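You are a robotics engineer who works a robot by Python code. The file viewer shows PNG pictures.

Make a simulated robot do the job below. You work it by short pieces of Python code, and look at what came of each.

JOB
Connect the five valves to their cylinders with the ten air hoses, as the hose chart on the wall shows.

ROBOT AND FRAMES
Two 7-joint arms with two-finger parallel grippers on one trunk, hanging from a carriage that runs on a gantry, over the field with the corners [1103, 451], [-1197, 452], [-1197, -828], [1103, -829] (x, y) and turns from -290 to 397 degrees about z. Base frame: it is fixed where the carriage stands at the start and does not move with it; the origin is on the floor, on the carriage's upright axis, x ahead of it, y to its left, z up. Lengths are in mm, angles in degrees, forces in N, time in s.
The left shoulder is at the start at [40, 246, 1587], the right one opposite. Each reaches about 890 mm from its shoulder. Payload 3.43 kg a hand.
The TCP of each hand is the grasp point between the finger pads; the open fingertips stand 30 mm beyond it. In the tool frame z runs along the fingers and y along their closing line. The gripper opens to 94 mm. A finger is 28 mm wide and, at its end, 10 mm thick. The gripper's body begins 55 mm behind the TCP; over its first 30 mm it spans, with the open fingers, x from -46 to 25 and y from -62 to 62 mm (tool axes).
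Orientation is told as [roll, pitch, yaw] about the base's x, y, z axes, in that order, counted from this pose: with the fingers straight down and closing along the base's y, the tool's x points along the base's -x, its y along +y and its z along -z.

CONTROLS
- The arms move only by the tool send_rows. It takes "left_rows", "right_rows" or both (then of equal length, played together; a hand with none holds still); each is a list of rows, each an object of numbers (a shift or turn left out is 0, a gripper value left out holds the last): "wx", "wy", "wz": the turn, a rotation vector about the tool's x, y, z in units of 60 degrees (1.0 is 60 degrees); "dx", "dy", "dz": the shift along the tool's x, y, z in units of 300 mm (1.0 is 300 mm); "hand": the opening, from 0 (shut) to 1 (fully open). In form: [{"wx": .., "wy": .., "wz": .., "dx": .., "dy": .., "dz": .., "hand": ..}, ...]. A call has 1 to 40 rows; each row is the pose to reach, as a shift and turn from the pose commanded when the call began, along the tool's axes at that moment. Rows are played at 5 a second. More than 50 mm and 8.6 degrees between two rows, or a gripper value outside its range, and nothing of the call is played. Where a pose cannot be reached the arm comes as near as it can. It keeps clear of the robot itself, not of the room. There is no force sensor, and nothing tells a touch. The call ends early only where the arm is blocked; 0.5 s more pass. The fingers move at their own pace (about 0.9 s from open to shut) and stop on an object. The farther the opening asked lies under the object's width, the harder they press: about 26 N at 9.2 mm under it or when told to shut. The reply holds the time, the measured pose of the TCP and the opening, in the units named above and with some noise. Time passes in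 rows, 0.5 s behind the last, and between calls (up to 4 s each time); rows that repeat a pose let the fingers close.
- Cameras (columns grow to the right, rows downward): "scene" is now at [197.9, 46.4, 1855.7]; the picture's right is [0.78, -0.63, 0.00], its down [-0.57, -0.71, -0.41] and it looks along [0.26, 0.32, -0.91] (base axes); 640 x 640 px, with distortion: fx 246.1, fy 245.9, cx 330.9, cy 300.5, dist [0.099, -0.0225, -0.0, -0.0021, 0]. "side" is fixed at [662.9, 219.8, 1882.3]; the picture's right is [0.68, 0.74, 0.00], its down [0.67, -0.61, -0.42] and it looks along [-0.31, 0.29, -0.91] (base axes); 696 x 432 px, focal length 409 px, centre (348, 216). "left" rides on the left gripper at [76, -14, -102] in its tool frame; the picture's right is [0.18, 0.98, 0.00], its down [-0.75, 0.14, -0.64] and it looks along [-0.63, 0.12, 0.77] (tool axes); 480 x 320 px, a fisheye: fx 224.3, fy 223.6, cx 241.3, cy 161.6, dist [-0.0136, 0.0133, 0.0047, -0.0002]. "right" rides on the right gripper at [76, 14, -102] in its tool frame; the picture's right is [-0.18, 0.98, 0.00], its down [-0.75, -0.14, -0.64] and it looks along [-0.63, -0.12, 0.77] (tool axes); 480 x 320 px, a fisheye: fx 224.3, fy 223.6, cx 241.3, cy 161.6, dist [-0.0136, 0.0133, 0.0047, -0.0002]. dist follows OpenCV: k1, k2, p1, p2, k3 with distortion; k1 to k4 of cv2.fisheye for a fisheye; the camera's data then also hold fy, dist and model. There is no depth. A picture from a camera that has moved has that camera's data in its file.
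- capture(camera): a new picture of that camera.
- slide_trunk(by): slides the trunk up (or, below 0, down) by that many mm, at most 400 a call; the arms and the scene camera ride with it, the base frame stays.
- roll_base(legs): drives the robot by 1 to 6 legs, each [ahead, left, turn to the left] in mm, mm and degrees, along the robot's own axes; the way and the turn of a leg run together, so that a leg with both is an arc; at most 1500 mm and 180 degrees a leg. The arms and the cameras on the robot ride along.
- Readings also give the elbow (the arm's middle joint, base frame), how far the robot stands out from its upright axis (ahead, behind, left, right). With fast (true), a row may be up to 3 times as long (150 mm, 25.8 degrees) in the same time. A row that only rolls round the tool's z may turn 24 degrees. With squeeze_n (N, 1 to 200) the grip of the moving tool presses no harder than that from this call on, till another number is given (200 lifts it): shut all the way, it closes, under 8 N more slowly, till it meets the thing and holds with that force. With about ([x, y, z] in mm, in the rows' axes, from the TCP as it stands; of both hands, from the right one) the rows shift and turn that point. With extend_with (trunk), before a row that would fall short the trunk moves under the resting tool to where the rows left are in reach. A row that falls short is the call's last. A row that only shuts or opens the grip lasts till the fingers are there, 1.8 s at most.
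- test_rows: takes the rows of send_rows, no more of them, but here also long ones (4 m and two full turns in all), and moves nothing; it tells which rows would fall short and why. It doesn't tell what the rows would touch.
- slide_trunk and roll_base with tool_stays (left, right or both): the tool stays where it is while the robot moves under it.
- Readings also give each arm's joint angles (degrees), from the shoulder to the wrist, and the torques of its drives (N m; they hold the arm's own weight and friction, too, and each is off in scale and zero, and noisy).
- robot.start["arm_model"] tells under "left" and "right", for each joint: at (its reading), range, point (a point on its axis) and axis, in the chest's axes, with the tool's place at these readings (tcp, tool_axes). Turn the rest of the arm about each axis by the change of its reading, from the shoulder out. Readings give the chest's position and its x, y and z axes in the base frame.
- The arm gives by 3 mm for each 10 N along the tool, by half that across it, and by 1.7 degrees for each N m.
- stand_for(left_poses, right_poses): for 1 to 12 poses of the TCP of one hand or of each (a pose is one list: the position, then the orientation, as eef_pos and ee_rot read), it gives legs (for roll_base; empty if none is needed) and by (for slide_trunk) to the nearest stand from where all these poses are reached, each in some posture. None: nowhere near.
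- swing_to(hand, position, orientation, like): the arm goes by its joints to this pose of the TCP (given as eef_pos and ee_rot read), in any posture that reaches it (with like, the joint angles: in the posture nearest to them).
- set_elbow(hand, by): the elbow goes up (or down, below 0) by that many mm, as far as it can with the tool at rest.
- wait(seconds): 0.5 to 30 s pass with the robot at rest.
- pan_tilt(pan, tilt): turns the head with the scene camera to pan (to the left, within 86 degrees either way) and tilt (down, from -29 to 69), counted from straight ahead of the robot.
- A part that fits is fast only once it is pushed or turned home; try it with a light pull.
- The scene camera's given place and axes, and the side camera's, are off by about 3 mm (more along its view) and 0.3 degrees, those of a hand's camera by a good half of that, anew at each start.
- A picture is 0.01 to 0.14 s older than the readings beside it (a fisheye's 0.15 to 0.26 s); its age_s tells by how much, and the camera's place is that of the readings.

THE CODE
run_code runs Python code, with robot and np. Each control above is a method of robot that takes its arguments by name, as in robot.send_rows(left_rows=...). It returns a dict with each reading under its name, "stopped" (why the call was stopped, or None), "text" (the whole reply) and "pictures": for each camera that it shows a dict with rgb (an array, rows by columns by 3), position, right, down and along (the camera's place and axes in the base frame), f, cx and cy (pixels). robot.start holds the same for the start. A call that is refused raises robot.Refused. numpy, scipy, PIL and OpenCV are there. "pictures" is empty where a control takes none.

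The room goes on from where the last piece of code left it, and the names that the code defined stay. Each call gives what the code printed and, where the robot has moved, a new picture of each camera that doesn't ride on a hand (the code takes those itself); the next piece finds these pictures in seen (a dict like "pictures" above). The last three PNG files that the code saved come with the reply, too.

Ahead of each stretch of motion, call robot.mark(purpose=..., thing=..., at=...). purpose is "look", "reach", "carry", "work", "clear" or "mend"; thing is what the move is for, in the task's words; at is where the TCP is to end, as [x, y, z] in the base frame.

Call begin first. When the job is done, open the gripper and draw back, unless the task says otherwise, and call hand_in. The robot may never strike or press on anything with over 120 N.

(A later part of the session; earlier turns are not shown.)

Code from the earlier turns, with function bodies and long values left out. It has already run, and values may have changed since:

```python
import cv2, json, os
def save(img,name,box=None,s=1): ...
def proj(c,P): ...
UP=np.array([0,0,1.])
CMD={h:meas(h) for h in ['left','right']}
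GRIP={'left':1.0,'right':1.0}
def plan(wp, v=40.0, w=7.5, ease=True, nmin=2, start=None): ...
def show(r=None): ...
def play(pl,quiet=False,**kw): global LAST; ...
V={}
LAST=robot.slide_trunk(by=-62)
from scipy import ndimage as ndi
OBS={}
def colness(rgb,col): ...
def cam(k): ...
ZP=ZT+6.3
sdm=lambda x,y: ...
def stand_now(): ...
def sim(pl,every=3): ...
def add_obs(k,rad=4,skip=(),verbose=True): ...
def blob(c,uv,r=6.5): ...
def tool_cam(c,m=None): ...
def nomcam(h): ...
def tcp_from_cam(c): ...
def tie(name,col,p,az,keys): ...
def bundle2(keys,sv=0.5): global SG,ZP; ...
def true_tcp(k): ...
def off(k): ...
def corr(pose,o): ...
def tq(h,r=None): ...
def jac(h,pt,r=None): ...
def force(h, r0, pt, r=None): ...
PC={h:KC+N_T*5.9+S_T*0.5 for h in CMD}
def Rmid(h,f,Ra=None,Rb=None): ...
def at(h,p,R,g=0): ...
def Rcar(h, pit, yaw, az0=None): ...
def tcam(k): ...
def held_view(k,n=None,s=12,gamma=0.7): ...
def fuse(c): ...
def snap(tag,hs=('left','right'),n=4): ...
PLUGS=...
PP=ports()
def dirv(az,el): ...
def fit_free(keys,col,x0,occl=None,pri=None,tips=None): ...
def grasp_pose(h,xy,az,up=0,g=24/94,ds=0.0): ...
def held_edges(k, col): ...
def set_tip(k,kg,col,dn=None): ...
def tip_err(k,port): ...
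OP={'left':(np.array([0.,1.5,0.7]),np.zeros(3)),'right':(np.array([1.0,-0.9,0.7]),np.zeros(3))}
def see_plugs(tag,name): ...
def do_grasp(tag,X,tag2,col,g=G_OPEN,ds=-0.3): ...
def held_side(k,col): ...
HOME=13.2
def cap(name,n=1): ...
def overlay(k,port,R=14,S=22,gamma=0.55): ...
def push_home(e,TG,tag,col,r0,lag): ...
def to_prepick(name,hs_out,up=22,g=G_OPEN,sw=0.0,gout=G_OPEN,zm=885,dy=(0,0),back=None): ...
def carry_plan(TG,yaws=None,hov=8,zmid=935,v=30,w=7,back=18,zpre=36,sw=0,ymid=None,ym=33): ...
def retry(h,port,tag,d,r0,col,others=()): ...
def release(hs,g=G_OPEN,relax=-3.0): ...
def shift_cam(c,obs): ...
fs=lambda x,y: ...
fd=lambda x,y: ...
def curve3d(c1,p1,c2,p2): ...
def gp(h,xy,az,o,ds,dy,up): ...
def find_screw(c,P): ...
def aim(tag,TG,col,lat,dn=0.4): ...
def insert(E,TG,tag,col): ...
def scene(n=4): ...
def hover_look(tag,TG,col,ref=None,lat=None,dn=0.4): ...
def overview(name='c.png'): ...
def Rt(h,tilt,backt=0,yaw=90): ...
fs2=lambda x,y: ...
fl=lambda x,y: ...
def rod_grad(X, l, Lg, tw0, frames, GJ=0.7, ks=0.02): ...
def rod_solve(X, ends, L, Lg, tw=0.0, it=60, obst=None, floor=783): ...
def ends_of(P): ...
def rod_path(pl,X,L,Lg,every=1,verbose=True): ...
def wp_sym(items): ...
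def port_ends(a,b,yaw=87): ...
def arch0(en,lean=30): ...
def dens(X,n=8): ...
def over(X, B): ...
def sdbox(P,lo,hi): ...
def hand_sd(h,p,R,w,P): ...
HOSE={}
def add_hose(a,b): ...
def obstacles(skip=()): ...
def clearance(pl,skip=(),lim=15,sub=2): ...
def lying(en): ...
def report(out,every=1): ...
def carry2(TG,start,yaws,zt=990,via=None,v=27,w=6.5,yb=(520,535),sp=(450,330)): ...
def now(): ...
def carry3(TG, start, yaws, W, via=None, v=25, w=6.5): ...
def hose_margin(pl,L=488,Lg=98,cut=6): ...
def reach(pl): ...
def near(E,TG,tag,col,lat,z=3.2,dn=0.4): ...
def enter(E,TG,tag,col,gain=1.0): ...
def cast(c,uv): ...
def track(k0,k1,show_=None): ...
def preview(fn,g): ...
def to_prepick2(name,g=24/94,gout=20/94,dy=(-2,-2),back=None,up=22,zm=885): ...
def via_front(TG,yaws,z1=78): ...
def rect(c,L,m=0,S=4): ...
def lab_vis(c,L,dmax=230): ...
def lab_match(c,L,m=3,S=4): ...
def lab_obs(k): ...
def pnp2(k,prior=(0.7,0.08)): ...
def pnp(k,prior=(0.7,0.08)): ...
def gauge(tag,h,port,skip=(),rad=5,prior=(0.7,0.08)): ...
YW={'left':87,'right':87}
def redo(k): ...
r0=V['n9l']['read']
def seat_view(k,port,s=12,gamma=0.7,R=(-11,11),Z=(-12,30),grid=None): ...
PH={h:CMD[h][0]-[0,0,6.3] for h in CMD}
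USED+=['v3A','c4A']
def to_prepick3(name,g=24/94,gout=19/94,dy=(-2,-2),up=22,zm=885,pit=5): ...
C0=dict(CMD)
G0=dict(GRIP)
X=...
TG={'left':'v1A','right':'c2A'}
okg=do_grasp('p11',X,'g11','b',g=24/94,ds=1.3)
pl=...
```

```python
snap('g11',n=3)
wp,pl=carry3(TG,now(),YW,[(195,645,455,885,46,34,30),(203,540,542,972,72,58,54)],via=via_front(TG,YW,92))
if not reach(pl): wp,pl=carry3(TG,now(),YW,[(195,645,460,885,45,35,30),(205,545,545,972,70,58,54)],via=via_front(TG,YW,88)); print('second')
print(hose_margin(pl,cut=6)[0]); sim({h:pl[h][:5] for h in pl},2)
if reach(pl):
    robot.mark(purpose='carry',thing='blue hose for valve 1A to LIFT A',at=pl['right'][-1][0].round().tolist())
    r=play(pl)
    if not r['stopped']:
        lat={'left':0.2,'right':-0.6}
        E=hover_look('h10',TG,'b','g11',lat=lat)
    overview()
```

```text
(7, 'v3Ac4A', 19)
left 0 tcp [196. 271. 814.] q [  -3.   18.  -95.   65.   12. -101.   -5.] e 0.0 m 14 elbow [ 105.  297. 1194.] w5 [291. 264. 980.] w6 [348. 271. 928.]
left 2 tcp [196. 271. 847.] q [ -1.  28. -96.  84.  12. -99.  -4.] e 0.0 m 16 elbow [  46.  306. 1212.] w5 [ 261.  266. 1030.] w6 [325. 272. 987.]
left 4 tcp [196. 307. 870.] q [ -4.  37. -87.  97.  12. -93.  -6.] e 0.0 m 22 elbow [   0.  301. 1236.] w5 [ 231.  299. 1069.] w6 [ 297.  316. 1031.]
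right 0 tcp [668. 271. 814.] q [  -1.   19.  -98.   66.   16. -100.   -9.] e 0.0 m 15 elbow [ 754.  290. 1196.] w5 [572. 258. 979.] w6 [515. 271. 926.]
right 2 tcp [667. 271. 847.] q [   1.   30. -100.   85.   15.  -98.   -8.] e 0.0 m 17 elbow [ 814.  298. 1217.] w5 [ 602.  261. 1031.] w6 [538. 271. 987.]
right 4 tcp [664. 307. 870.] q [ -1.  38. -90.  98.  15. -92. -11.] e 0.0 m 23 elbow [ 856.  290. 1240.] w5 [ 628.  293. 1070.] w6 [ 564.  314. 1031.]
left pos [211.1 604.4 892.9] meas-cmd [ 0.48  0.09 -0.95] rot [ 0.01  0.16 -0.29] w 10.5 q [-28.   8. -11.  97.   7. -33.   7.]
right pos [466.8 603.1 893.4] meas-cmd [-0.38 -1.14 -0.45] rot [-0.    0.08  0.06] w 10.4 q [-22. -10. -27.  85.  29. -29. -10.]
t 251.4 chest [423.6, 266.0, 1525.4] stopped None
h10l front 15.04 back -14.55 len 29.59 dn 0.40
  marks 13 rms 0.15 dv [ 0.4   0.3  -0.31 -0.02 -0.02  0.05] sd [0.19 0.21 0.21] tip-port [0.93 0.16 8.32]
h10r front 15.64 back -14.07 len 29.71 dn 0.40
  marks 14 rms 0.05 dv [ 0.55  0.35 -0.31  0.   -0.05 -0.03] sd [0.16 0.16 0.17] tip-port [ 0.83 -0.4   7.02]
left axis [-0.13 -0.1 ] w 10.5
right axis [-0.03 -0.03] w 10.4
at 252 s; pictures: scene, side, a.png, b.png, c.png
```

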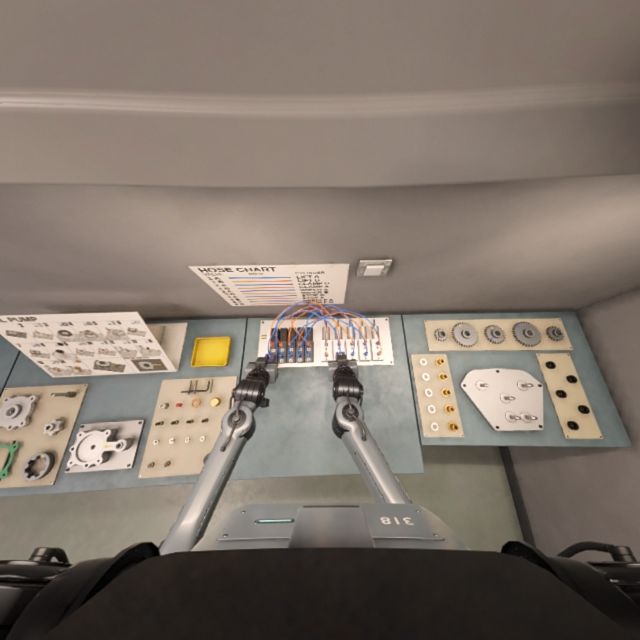

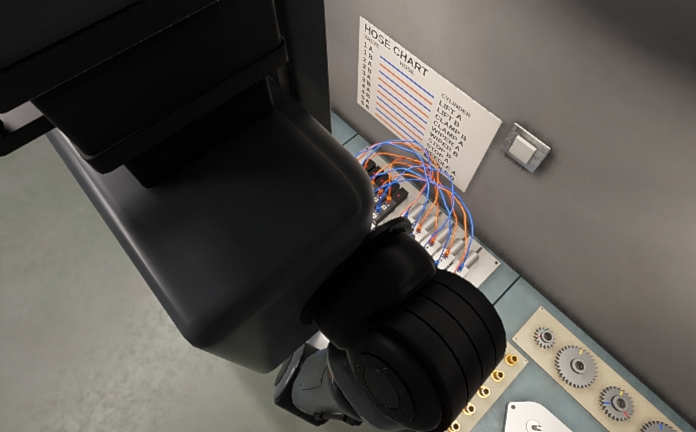

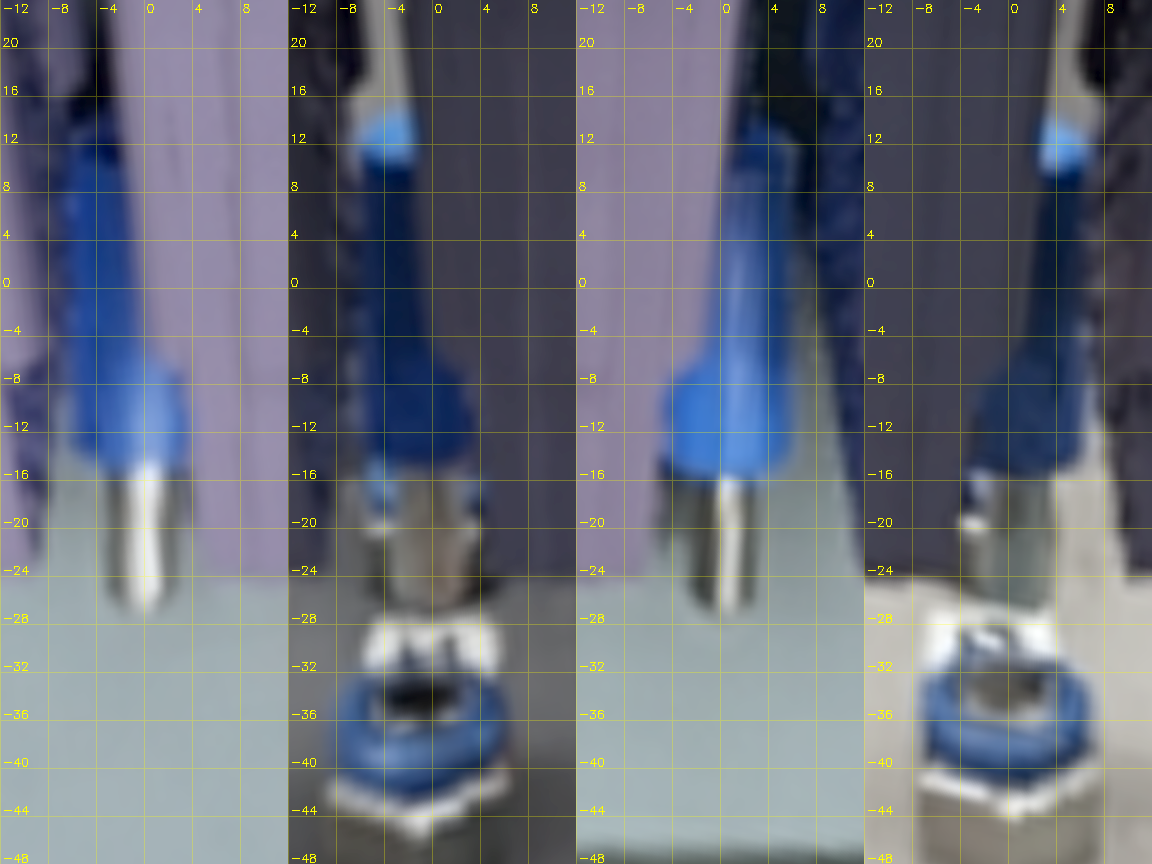

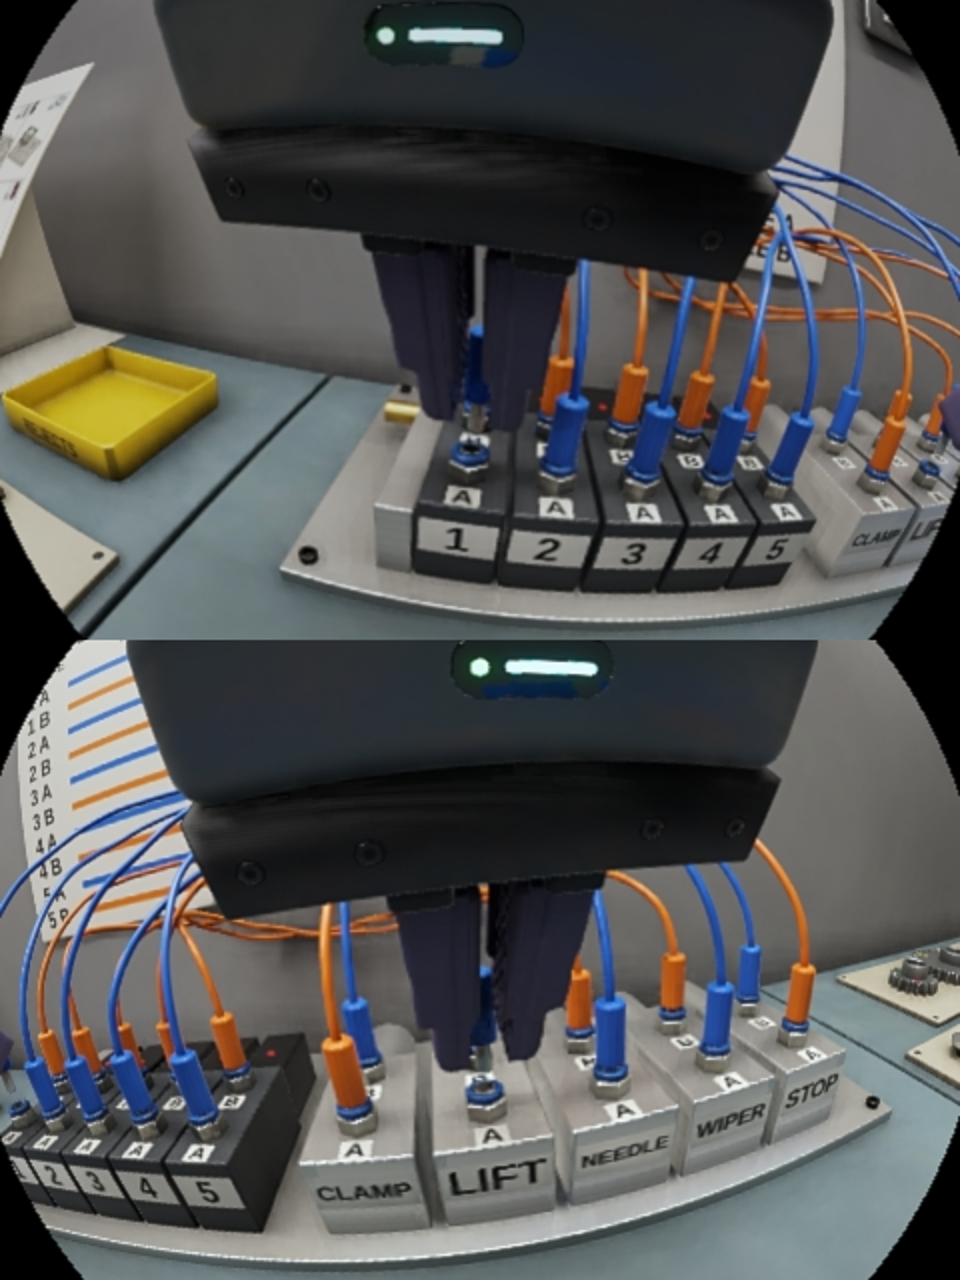

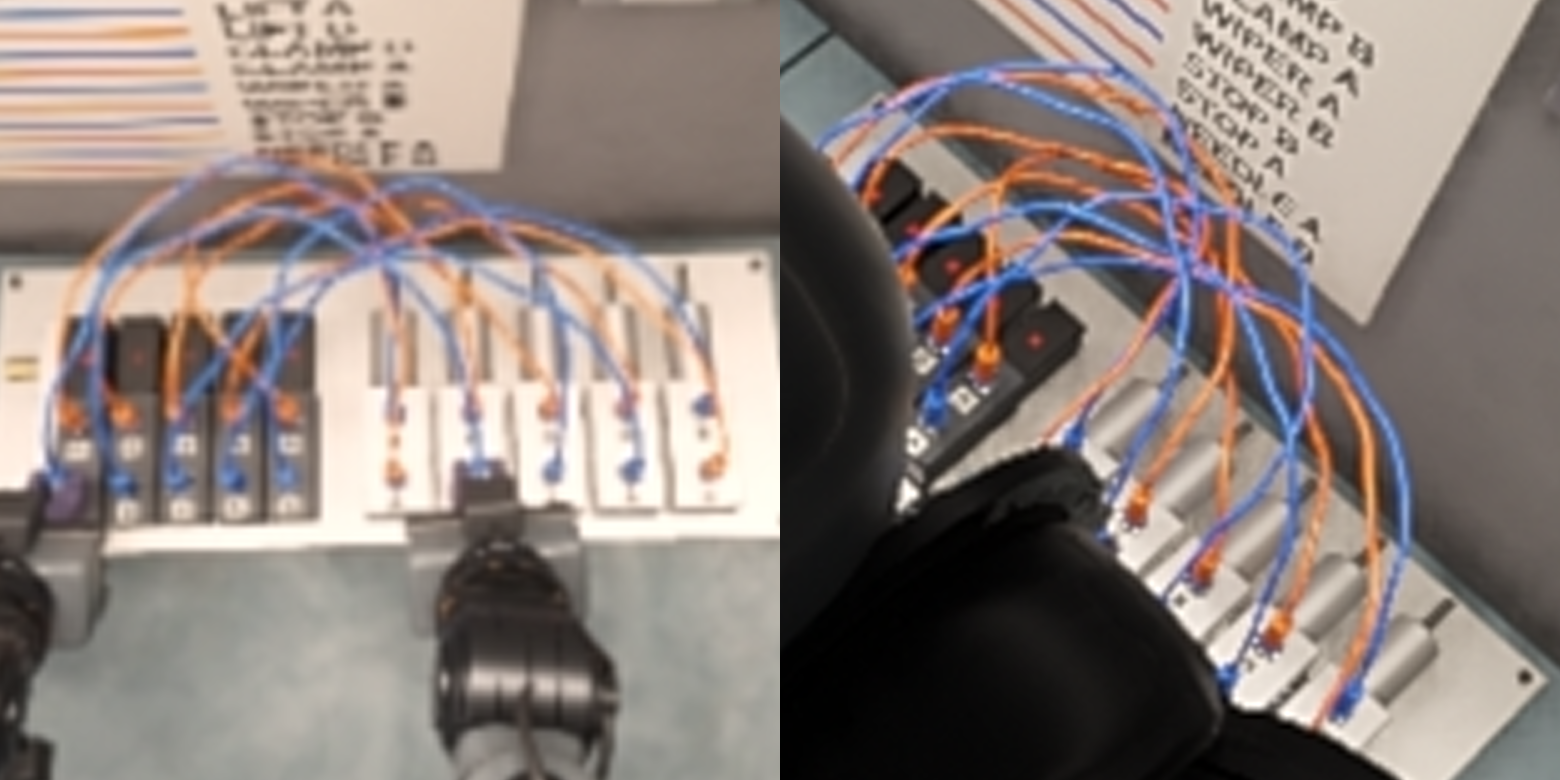

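```python
def push_home(e,TG,tag,col,r0,lag):
    hs=list(e); sk=USED+list(TG.values())
    ph={h:CMD[h][0]+[0,0,-HOME-e[h][2]+lag[h]] for h in hs}
    play(plan({h:[(ph[h]+[0,0,-5.5],CMD[h][1],0)] for h in hs},v=4.5),True)
    for h in hs: gauge(tag+'b',h,TG[h],sk); print('   F',force(h,r0,PP[TG[h]])[0])
    play(plan({h:[(ph[h]+[0,0,2.2],CMD[h][1],0)] for h in hs},v=6),True)
    for h in hs: e[h]=gauge(tag+'c',h,TG[h],sk); print('   F',force(h,r0,PP[TG[h]])[0],'edges',np.round(held_edges(tag+'c'+h[0],col),2))
    ok=all(e[h][2]<-12.6 for h in hs); show(); print('ok',ok)
    save(np.hstack([held_view(tag+s+h[0],s=10) for h in hs for s in 'abc' if tag+s+h[0] in V]),'a.png')
    return ok
robot.mark(purpose='work',thing='blue hose into valve 1A and LIFT A',at=(CMD['right'][0]+[0,0,-21]).round().tolist())
E['right'][1]-=0.25
E2=near(E,TG,'n10','b',lat,z=3.6); E2['right'][1]-=0.25
if all(np.linalg.norm(E2[h][:2])<1.7 for h in E2): ok,e=enter(E2,TG,'n10','b')
```

```text
n10l front 15.02 back -14.43 len 29.44 dn 0.40
  marks 11 rms 0.03 dv [-0.21  0.86 -0.57  0.    0.01  0.03] sd [0.2  0.21 0.21] tip-port [-0.37 -0.46  3.19]
n10r front 15.62 back -14.05 len 29.67 dn 0.40
  marks 14 rms 0.04 dv [-0.24  0.27 -0.12  0.01  0.03 -0.  ] sd [0.16 0.16 0.17] tip-port [0.45 0.71 4.05]
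n10al 11 marks; rms 0.03; tip-port [ 0.2   0.07 -3.31]
   F [-0.04 -1.76  5.22] edges [ 15.06 -14.29]
n10ar 15 marks; rms 0.05; tip-port [-0.04  0.09 -3.53]
   F [-0.04 -2.5   4.33] edges [ 15.73 -14.12]
n10bl 11 marks; rms 0.03; tip-port [  0.24   0.17 -11.61]
   F [-1.46 -8.96 20.53]
n10br 15 marks; rms 0.05; tip-port [ -0.07   0.04 -11.71]
   F [ 1.97 -5.66 14.71]
n10cl 11 marks; rms 0.04; tip-port [  0.2   0.1 -13.3]
   F [-0.18 -0.95 -1.78] edges [ 19.57 -14.66]
n10cr 15 marks; rms 0.07; tip-port [ -0.04   0.1  -13.38]
   F [-0.82  0.65 -4.9 ] edges [ 20.08 -14.22]
left pos [209.5 604.7 872.5] meas-cmd [-0.56  0.08 -2.44] rot [-0.39  0.19 -0.29] w 10.5 q [-26.   8. -11.  92.   6. -31.   7.]
right pos [465.9 603.8 872.4] meas-cmd [ 0.   -0.63 -2.98] rot [-0.21  0.15  0.01] w 10.4 q [-19.  -8. -29.  80.  28. -28.  -6.]
t 256.1 chest [423.2, 267.3, 1525.0] stopped None
ok True
at 256 s; pictures: scene, side, a.png
```

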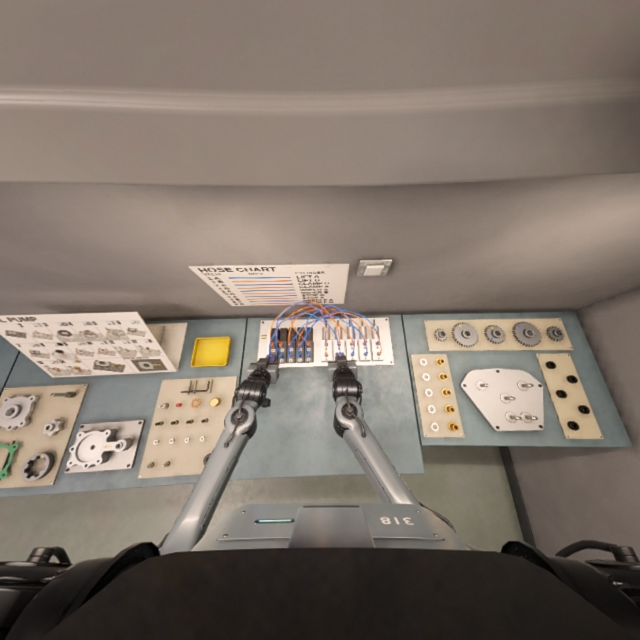

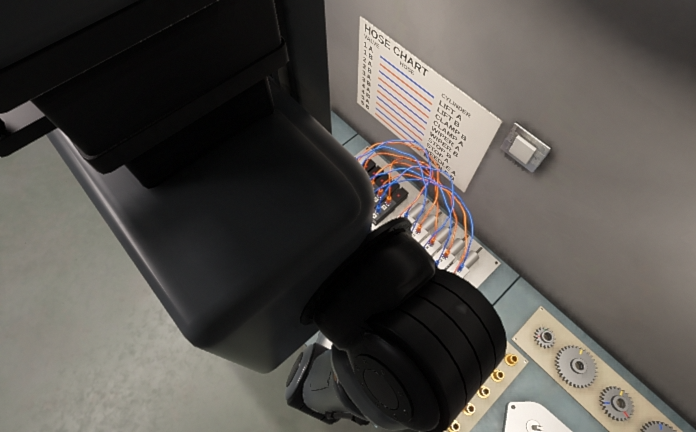

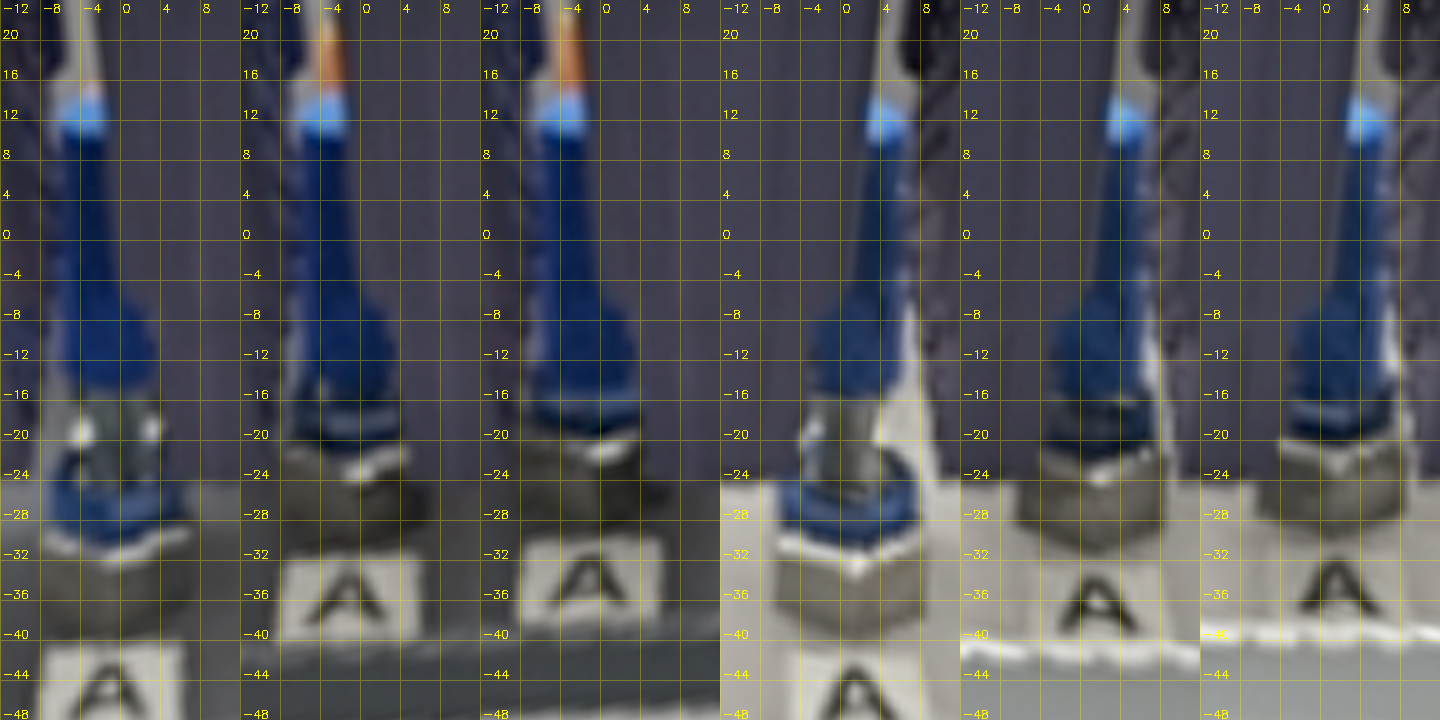

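```python
for h in CMD: gauge('n10d',h,TG[h],USED+list(TG.values()))
snap('z1',n=12)
for h in 'lr': OBS['z1'+h]={}; print(pnp('z1'+h)[1:])
USED+=['v1A','c2A']
rows=[[('z1l','v2A'),('z1l','v3A'),('z1l','v4A'),('z1l','v5A'),('z1r','v5A'),('z1r','v4A')],[('z1r','c1A'),('z1r','c3A'),('z1r','c4A'),('z1r','c5A'),('z1r','c1B'),('z1r','c3B')],[('z1r','c4B'),('z1r','c5B'),('z1r','v5B'),('z1l','v2B'),('z1l','v3B'),('z1l','v4B')]]
save(np.vstack([np.hstack([seat_view(k,p,s=11,Z=(-10,32),grid=None) for k,p in r_]) for r_ in rows]),'a.png')
```

```text
n10dl 11 marks; rms 0.04; tip-port [  0.2   0.1 -13.3]
n10dr 15 marks; rms 0.07; tip-port [ -0.04   0.1  -13.38]
(np.float64(0.03727777342953043), array([0.19, 0.19, 0.2 , 0.08, 0.05, 0.06]), 11)
(np.float64(0.06847975382850582), array([0.14, 0.14, 0.17, 0.08, 0.03, 0.03]), 15)
at 256 s; pictures: a.png
```

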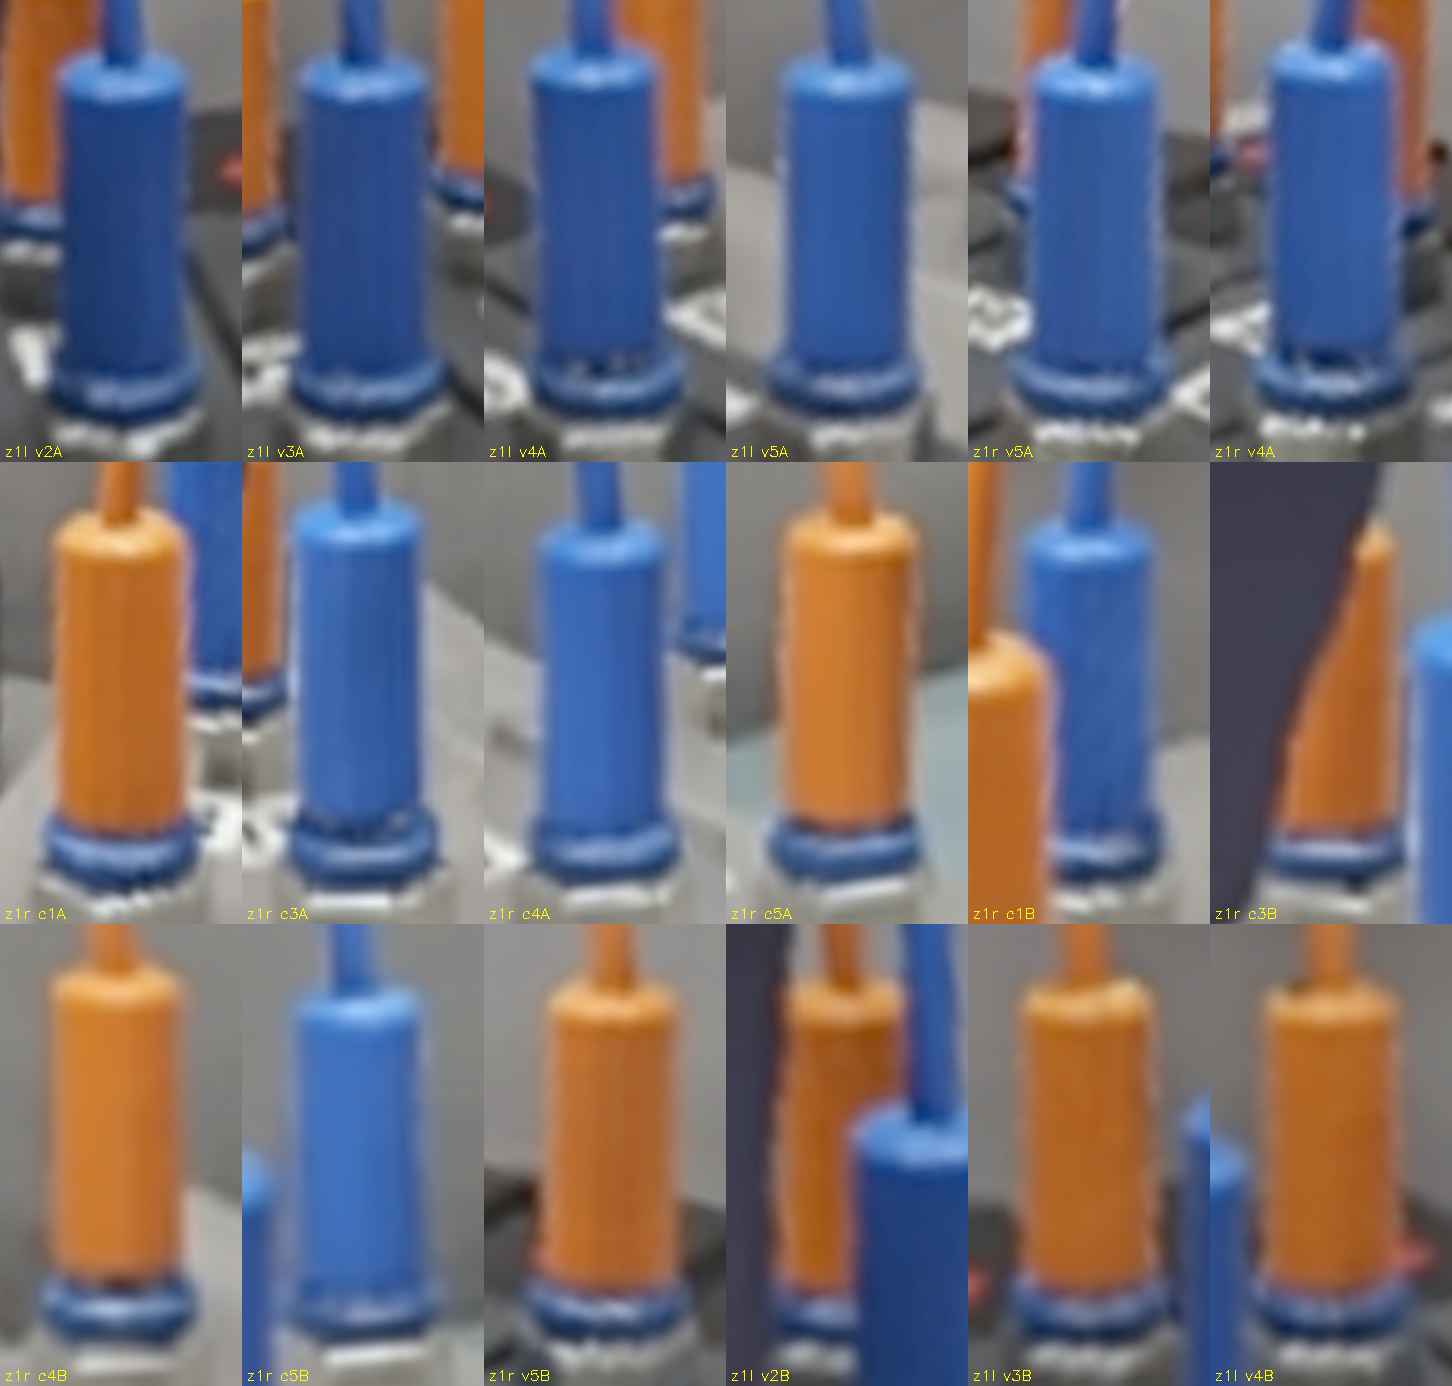

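```python
COL={p:'o' for p in ('v1B','v2B','v3B','v4B','v5B','c2B','c1A','c4B','c5A','c3B')}
for p in PP: COL.setdefault(p,'b')
def top_profile(k,port,us=(-3.5,-3,-2.5,2.5,3,3.5)):
    c=cam(k); P=PP[port]; d=P-c['position']; hz=np.linalg.norm(d[:2]); dd=np.r_[d[:2]/hz,0]; u=np.array([dd[1],-dd[0],0]); zs=np.arange(-8,33,0.05)
    Q=P+zs[:,None,None]*UP+np.array(us)[None,:,None]*u; uv=proj(c,Q).astype(np.float32)
    im=cv2.remap(c['rgb'].astype(np.float32),uv[...,0],uv[...,1],cv2.INTER_CUBIC)
    return zs,im,(c['position'][2]-P[2]-25)/hz,(c['position'][2]-P[2])/hz,np.linalg.norm(d)
def rim_height(k,port):
    # front rim of the sleeve's top: dark side below, bright top above
    zs,im,t,t0,dist=top_profile(k,port,us=np.arange(-3,3.1,0.5)); g=np.log(im[...,1].mean(1)+5)
    gr=ndi.gaussian_filter1d(g,8,order=1); m=(zs>19)&(zs<27); i=np.argmax(np.where(m,gr,-1)); w=np.clip(gr,0,None)**2*(np.abs(zs-zs[i])<1.3)
    return (w*zs).sum()/w.sum()+5.8*t,gr[i]/0.05,dist,t
VIEWS={'v1B':['h7l','n7l','h6nl','n7cl'],'v2B':['h8l','h9l','n9gl','z1l'],'v3B':['h6nl','h7l','h8l','z1l'],'v4B':['h6nl','h6nr','z1l','h10l'],'v5B':['h6nr','z1r','h9l','n9gl','h8r'],
 'v2A':['h8l','h9l','z1l','h10l'],'v3A':['z1l','h10l','z1r'],'v4A':['h6nl','h8l','h9l','z1l','z1r'],'v5A':['h9l','z1l','z1r','h10r'],
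 'c1A':['h7r','h8l','h8r','z1r','h10r'],'c1B':['h8l','h8r','z1r','h9r'],'c2B':['h7r','h8l','h8r','h9r','n9gr'],'c3A':['h9r','n9gr','z1r','h10r'],'c3B':['h7r','h6nr','h9r','n9gr'],'c4A':['z1r','h10r'],'c4B':['h6nr','z1r','h10r','h8r'],'c5A':['h8r','h9r','n9gr','z1r'],'c5B':['h8r','z1r','h10r','h6nr']}
for p,ks in VIEWS.items():
    o=[rim_height(k,p) for k in ks]; print(p,COL[p],'  '.join('%s %.2f (g%.2f d%d)'%(k,*x[:3]) for k,x in zip(ks,o)))
```

```text
v1B o h7l 24.70 (g0.34 d195)  n7l 24.81 (g0.33 d192)  h6nl 25.12 (g0.40 d175)  n7cl 24.52 (g0.38 d186)
code132:12: RuntimeWarning: invalid value encountered in scalar divide
  return (w*zs).sum()/w.sum()+5.8*t,gr[i]/0.05,dist,t
v2B o h8l 24.69 (g0.34 d231)  h9l 23.63 (g0.00 d211)  n9gl nan (g-0.01 d200)  z1l 24.40 (g0.46 d199)
v3B o h6nl 25.31 (g0.48 d173)  h7l 25.09 (g0.01 d215)  h8l 24.87 (g0.32 d217)  z1l 24.60 (g0.37 d206)
v4B o h6nl 24.89 (g0.41 d182)  h6nr 24.59 (g0.42 d225)  z1l 24.28 (g0.37 d219)  h10l 24.70 (g0.40 d226)
v5B o h6nr 24.79 (g0.39 d213)  z1r 24.44 (g0.43 d223)  h9l 24.87 (g0.38 d216)  n9gl 24.98 (g0.32 d206)  h8r 24.72 (g0.33 d258)
v2A b h8l 24.47 (g0.52 d201)  h9l 24.72 (g0.42 d177)  z1l 24.72 (g0.70 d162)  h10l 24.62 (g0.54 d173)
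v3A b z1l 24.63 (g0.65 d171)  h10l 24.73 (g0.48 d181)  z1r 24.52 (g0.57 d237)
v4A b h6nl 25.86 (g0.44 d152)  h8l 26.10 (g0.54 d174)  h9l 26.01 (g0.52 d174)  z1l 25.61 (g0.62 d187)  z1r 26.04 (g0.51 d213)
v5A b h9l 24.77 (g0.47 d183)  z1l 24.63 (g0.52 d206)  z1r 24.62 (g0.54 d192)  h10r 24.64 (g0.55 d201)
c1A o h7r 25.61 (g0.51 d150)  h8l 25.20 (g0.46 d180)  h8r 25.25 (g0.51 d191)  z1r 25.16 (g0.50 d164)  h10r 25.37 (g0.49 d174)
c1B b h8l 24.54 (g0.38 d213)  h8r 24.53 (g0.48 d223)  z1r 24.28 (g0.46 d199)  h9r 24.54 (g0.45 d248)
c2B o h7r 31.06 (g0.10 d145)  h8l 24.57 (g0.38 d232)  h8r 24.56 (g0.41 d207)  h9r 24.64 (g0.37 d223)  n9gr 24.66 (g0.44 d215)
c3A b h9r 26.51 (g0.47 d174)  n9gr 26.34 (g0.46 d164)  z1r 26.20 (g0.52 d169)  h10r 26.19 (g0.42 d178)
c3B o h7r 24.96 (g0.31 d135)  h6nr 24.68 (g0.34 d231)  h9r 24.64 (g0.41 d208)  n9gr 24.62 (g0.41 d200)
c4A b z1r 24.20 (g0.43 d192)  h10r 24.44 (g0.43 d200)
c4B o h6nr 26.50 (g0.30 d258)  z1r 25.97 (g0.29 d223)  h10r 26.28 (g0.32 d231)  h8r 26.51 (g0.32 d211)
c5A o h8r 24.94 (g0.42 d200)  h9r 24.90 (g0.40 d179)  n9gr 24.95 (g0.48 d169)  z1r 24.98 (g0.43 d224)
c5B b h8r 24.60 (g0.36 d230)  z1r 23.98 (g0.32 d252)  h10r 24.25 (g0.32 d258)  h6nr 24.38 (g0.23 d291)
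at 256 s; pictures: none, as the robot has not moved
```

```python
add_hose('v1A','c2A')
OF={h:np.mean([true_tcp(t+h[0])[0]-V[t+h[0]]['cmd'][0] for t in ('h10','n10','h9','n9')],0) for h in CMD}; print(OF)
RISE={'v4A':1.35,'c3A':1.75,'c1A':0.7,'c4B':1.75}
def regrip_pose(h,port,yaw=87,g=20/94):
    R=Rcar(h,90,yaw)
    if port[-1]=='A': p=PP[port]+[0,0,12.7+RISE[port]]-R@PC[h]
    else: p=np.r_[PP[port][:2],856+RISE[port]]-R@np.array([7.,0,30])
    return (p-OF[h],R,g)
def hop(TG,yaws,start,g0=19/94,g=20/94,out=38,inn=None):
    wp={}
    for h in TG:
        p0,Q0,_=start[h]; p,R,_=regrip_pose(h,TG[h],yaws[h],g); d=(inn or {}).get(h,out); gg=g if TG[h][-1]=='A' else 24/94
        wp[h]=[(p0-Q0[:,2]*out*0.55,Q0,g0),((p0-Q0[:,2]*out)*0.85+(p-R[:,2]*d)*0.15,Q0,g0),((p0-Q0[:,2]*out)*0.1+(p-R[:,2]*d)*0.9,R,gg),(p-R[:,2]*d*0.7,R,gg),(p,R,gg)]
    return plan(wp,v=22,w=5,start=start)
st={h:(CMD[h][0]+[0,0,-3.7],CMD[h][1],19/94) for h in CMD}
T1={'left':'v4A','right':'c3A'}; pl1=hop(T1,{'left':87,'right':87},st)
def clear2(pl,start,skip,lim=10):
    C0=dict(CMD); G0=dict(GRIP)
    for h in start: CMD[h]=start[h][:2]; GRIP[h]=start[h][2]
    U0=list(USED); clearance(pl,skip=skip,lim=lim,sub=3); CMD.update(C0); GRIP.update(G0)
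clear2(pl1,st,[]); print(len(pl1['left']),reach(pl1))
st2={h:(pl1[h][-1][0]+[0,0,-3],pl1[h][-1][1],19/94) for h in pl1}
T2={'left':'c1A','right':'c4B'}; pl2=hop(T2,{'left':76,'right':89},st2,inn={'right':80})
clear2(pl2,st2,[]); print(len(pl2['left']),reach({h:pl1[h]+pl2[h] for h in pl1}))
for h in pl2: print(h,[ (p+R@PC[h]).round().tolist() for p,R,g in pl2[h]])
```

```text
{'left': array([ 0.68, -0.32, -0.35]), 'right': array([ 0.3 ,  0.43, -0.37])}
left [((2.2, 0, [212.0, 627.0, 857.0]), ('tip', 'plug v1A')), ((2.8, 9, [314.0, 627.0, 854.0]), ('tip', 'plug v4A')), ((7.1, 9, [280.0, 627.0, 863.0]), ('finger', 'plug v3A')), ((7.7, 9, [280.0, 628.0, 876.0]), ('finger', 'hose v3Ac4A')), ((7.9, 0, [212.0, 627.0, 863.0]), ('finger', 'plug v1A')), ((9.6, 2, [212.0, 628.0, 876.0]), ('tip', 'hose v1Ac2A'))]
right [((1.6, 0, [466.0, 627.0, 860.0]), ('tip', 'plug c2A')), ((3.2, 9, [516.0, 627.0, 854.0]), ('tip', 'plug c3A')), ((7.8, 0, [466.0, 627.0, 863.0]), ('finger', 'plug c2A')), ((9.4, 9, [516.0, 627.0, 863.0]), ('finger', 'plug c3A'))]
10 True
left [((2.1, 0, [314.0, 627.0, 857.0]), ('tip', 'plug v4A')), ((2.8, 10, [416.0, 627.0, 854.0]), ('tip', 'plug c1A')), ((6.9, 0, [280.0, 627.0, 863.0]), ('finger', 'plug v3A')), ((8.2, 10, [416.0, 627.0, 863.0]), ('finger', 'plug c1A')), ((9.3, 0, [280.0, 628.0, 876.0]), ('finger', 'hose v3Ac4A'))]
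right [((-0.5, 10, [548.0, 662.0, 957.0]), ('body', 'hose v3Ac4A')), ((0.9, 8, [557.0, 646.0, 929.0]), ('finger', 'hose v3Ac4A')), ((2.0, 7, [557.0, 646.0, 929.0]), ('tip', 'hose v3Ac4A')), ((2.5, 0, [516.0, 627.0, 860.0]), ('tip', 'plug c3A')), ((5.2, 10, [566.0, 667.0, 860.0]), ('tip', 'plug c4B')), ((8.3, 8, [564.0, 673.0, 895.0]), ('tip', 'hose v3Bc4B')), ((8.5, 0, [516.0, 627.0, 863.0]), ('finger', 'plug c3A'))]
11 True
left [[313.0, 624.0, 858.0], [313.0, 615.0, 871.0], [324.0, 606.0, 885.0], [346.0, 606.0, 886.0], [370.0, 606.0, 887.0], [393.0, 606.0, 887.0], [409.0, 610.0, 882.0], [413.0, 616.0, 873.0], [415.0, 622.0, 864.0], [415.0, 626.0, 858.0], [415.0, 627.0, 856.0]]
right [[516.0, 623.0, 858.0], [516.0, 614.0, 872.0], [523.0, 609.0, 891.0], [535.0, 611.0, 908.0], [547.0, 617.0, 921.0], [558.0, 625.0, 929.0], [565.0, 640.0, 922.0], [566.0, 654.0, 906.0], [566.0, 667.0, 888.0], [566.0, 675.0, 874.0], [565.0, 678.0, 870.0]]
at 256 s; pictures: scene, side
```

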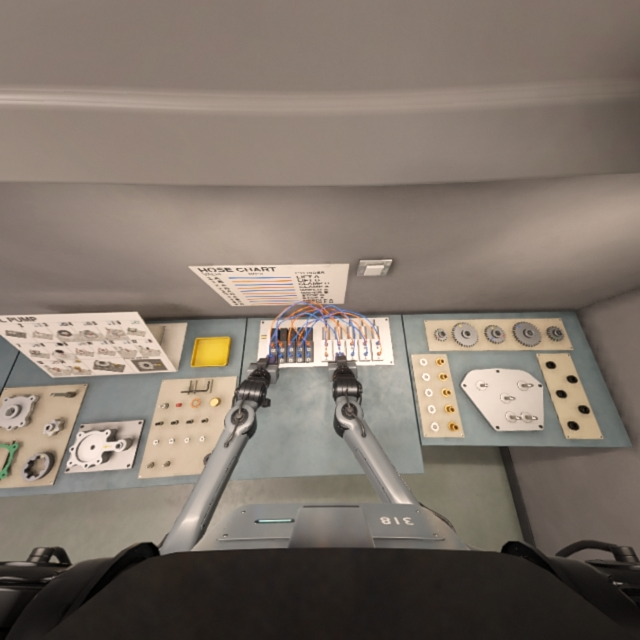

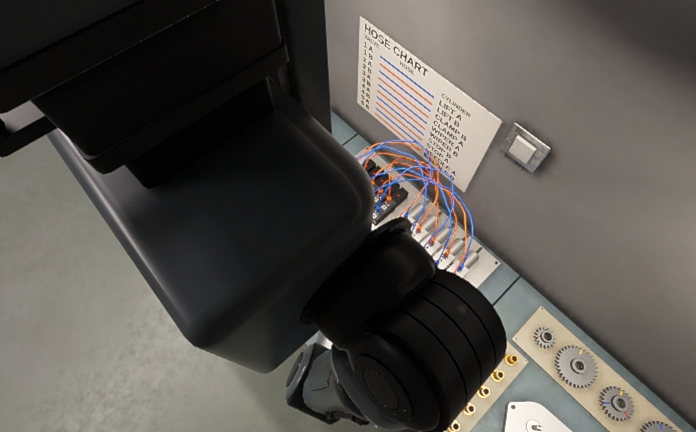

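```python
robot.mark(purpose='clear',thing='blue hose in valve 1A and LIFT A',at=(CMD['right'][0]+[0,0,-3.7]).round().tolist())
release(['left','right'],19/94,relax=-3.7)
def hop(TG,yaws,start,g0=19/94,g=20/94,out=42,v=18):
    wp={}
    for h in TG:
        p0,Q0,_=start[h]; p,R,_=regrip_pose(h,TG[h],yaws[h],g); a=p0-Q0[:,2]*out
        if TG[h][-1]=='A':
            b=p-R[:,2]*out; wp[h]=[(p0-Q0[:,2]*out*0.6,Q0,g0),(a*0.88+b*0.12,Q0,g0),(a*0.08+b*0.92,R,g),(p-R[:,2]*out*0.65,R,g),(p,R,g)]
        else:
            b=p+[0,-72,33]; gg=24/94; wp[h]=[(p0-Q0[:,2]*out*0.6,Q0,g0),(a*0.8+b*0.2,Q0,g0),(b,R,gg),(p+[0,-27,27],R,gg),(p,R,gg)]
    return plan(wp,v=v,w=5,start=start)
pl1=hop(T1,{'left':87,'right':87},now())
robot.mark(purpose='mend',thing='plugs in valve 4A and NEEDLE A, press home',at=pl1['right'][-1][0].round().tolist())
r=play(pl1)
snap('y1',n=5); EG={}
for h in T1:
    k='y1'+h[0]; OBS[k]={}; d,rms,sd_,n=pnp(k); p,R=true_tcp(k); EG[h]=p+R@PC[h]-(PP[T1[h]]+[0,0,12.7+RISE[T1[h]]]); print(k,n,round(rms,2),'grip point - plug',EG[h])
save(np.hstack([held_view('y1'+h,s=10) for h in 'lr']),'a.png')
save(np.vstack([V['y1'+h]['rgb'][::-1,::-1] for h in 'lr']),'b.png',None,2)
```

```text
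left pos [312.8 604.9 873.3] meas-cmd [ 0.83  0.29 -0.65] rot [0.11 0.16 0.31] w 19.9 q [-24.  -2. -21.  88.  21. -29.  -2.]
right pos [517.8 602.5 873.1] meas-cmd [ 0.93 -1.3  -1.28] rot [0.1  0.09 0.06] w 20.0 q [-21.  -2. -26.  85.  23. -29.  -2.]
t 260.1 chest [423.3, 266.9, 1525.9] stopped None
y1l 15 0.06 grip point - plug [ 0.72 -0.27 -0.43]
y1r 13 0.06 grip point - plug [ 0.06 -0.46 -0.85]
at 260 s; pictures: scene, side, a.png, b.png
```

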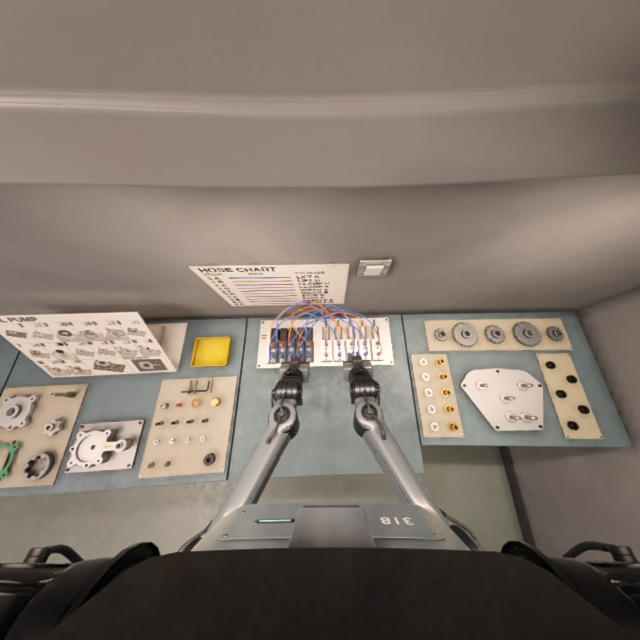

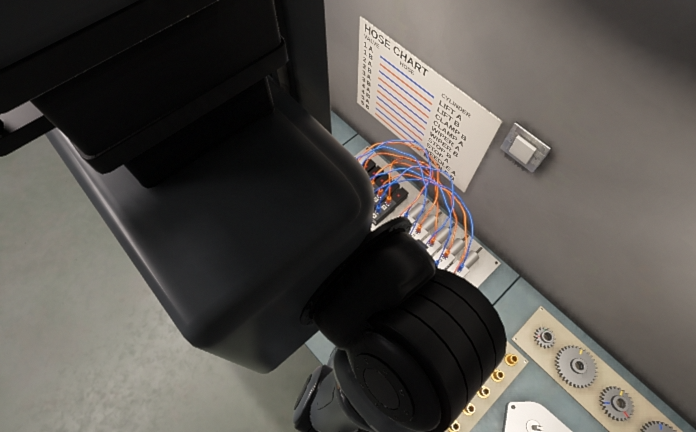

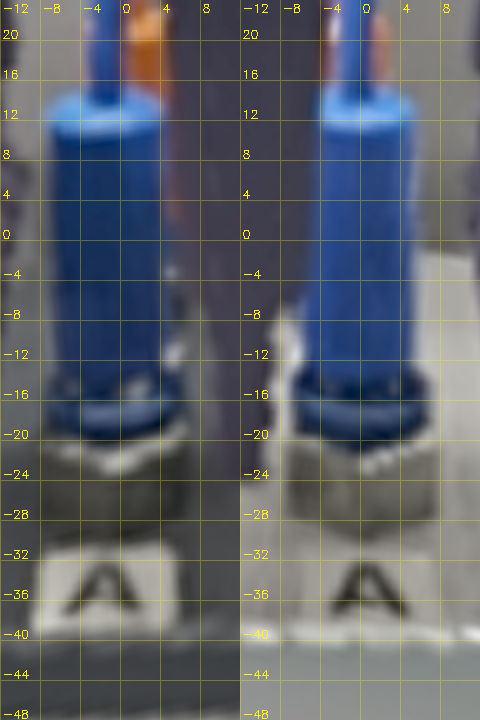

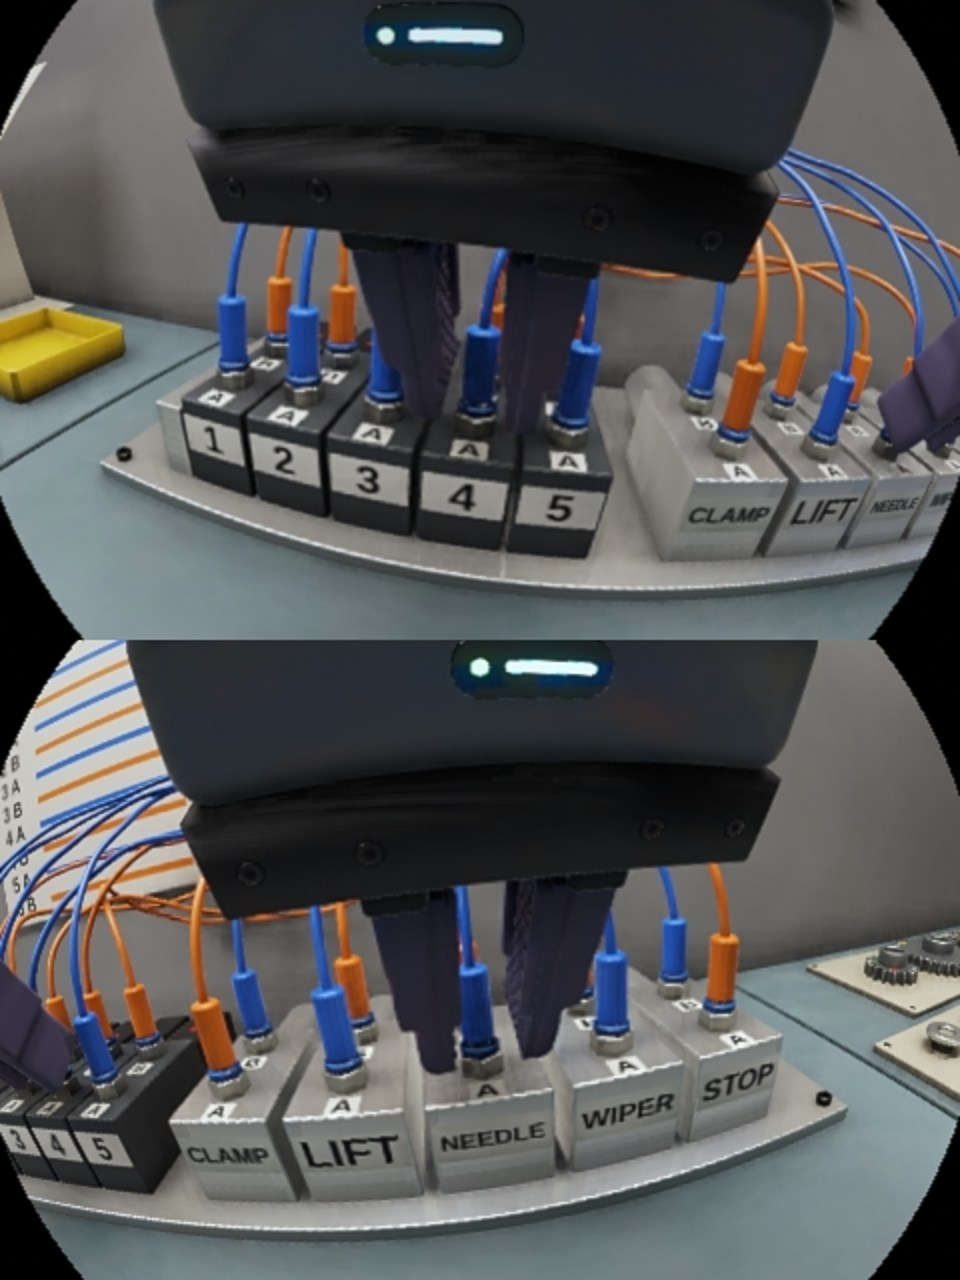

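```python
def press(T,cor,tag,extra=6.5):
    r0=LAST; pl={}
    for h in T:
        p=CMD[h][0]+cor[h]; R=CMD[h][1]; d=RISE[T[h]]+extra
        pl[h]=[(p,R,GRIP[h]),(p,R,0)]
    play(pl,True); print('widths',[LAST[h+'_width'] for h in T]); snap(tag+'a',tuple(T),3)
    if not all(9.5<LAST[h+'_width']<12.5 for h in T): print('grip?'); return False
    pl={h:[(CMD[h][0]+[0,0,-(RISE[T[h]]+extra)*s],CMD[h][1],0) for s in (0.5,0.9,1)] for h in T}
    play(pl,True); snap(tag+'b',tuple(T),4)
    for h in T:
        z=[]
        for s in 'ab':
            k=tag+s+h[0]; OBS[k]={}; pnp(k); p,R=true_tcp(k); z.append((p+R@PC[h])[2])
        print(h,T[h],'went down %.2f'%(z[0]-z[1]),'F',force(h,r0,PP[T[h]])[0],'w',LAST[h+'_width'])
    return True
robot.mark(purpose='mend',thing='plugs in valve 4A and NEEDLE A, press home',at=(CMD['right'][0]+[0,0,-8]).round().tolist())
press(T1,{'left':np.array([-0.9,0.3,0.3]),'right':np.array([-0.6,0.5,0.6])},'y1')
save(np.hstack([held_view('y1'+s+h,s=10) for h in 'lr' for s in ('','a','b')]),'a.png')
```

```text
widths [10.6, 10.5]
left v4A went down 1.32 F [-0.86 -5.54 17.4 ] w 10.5
right c3A went down 1.74 F [ 0.22 -3.44 13.83] w 10.4
at 262 s; pictures: scene, side, a.png
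```

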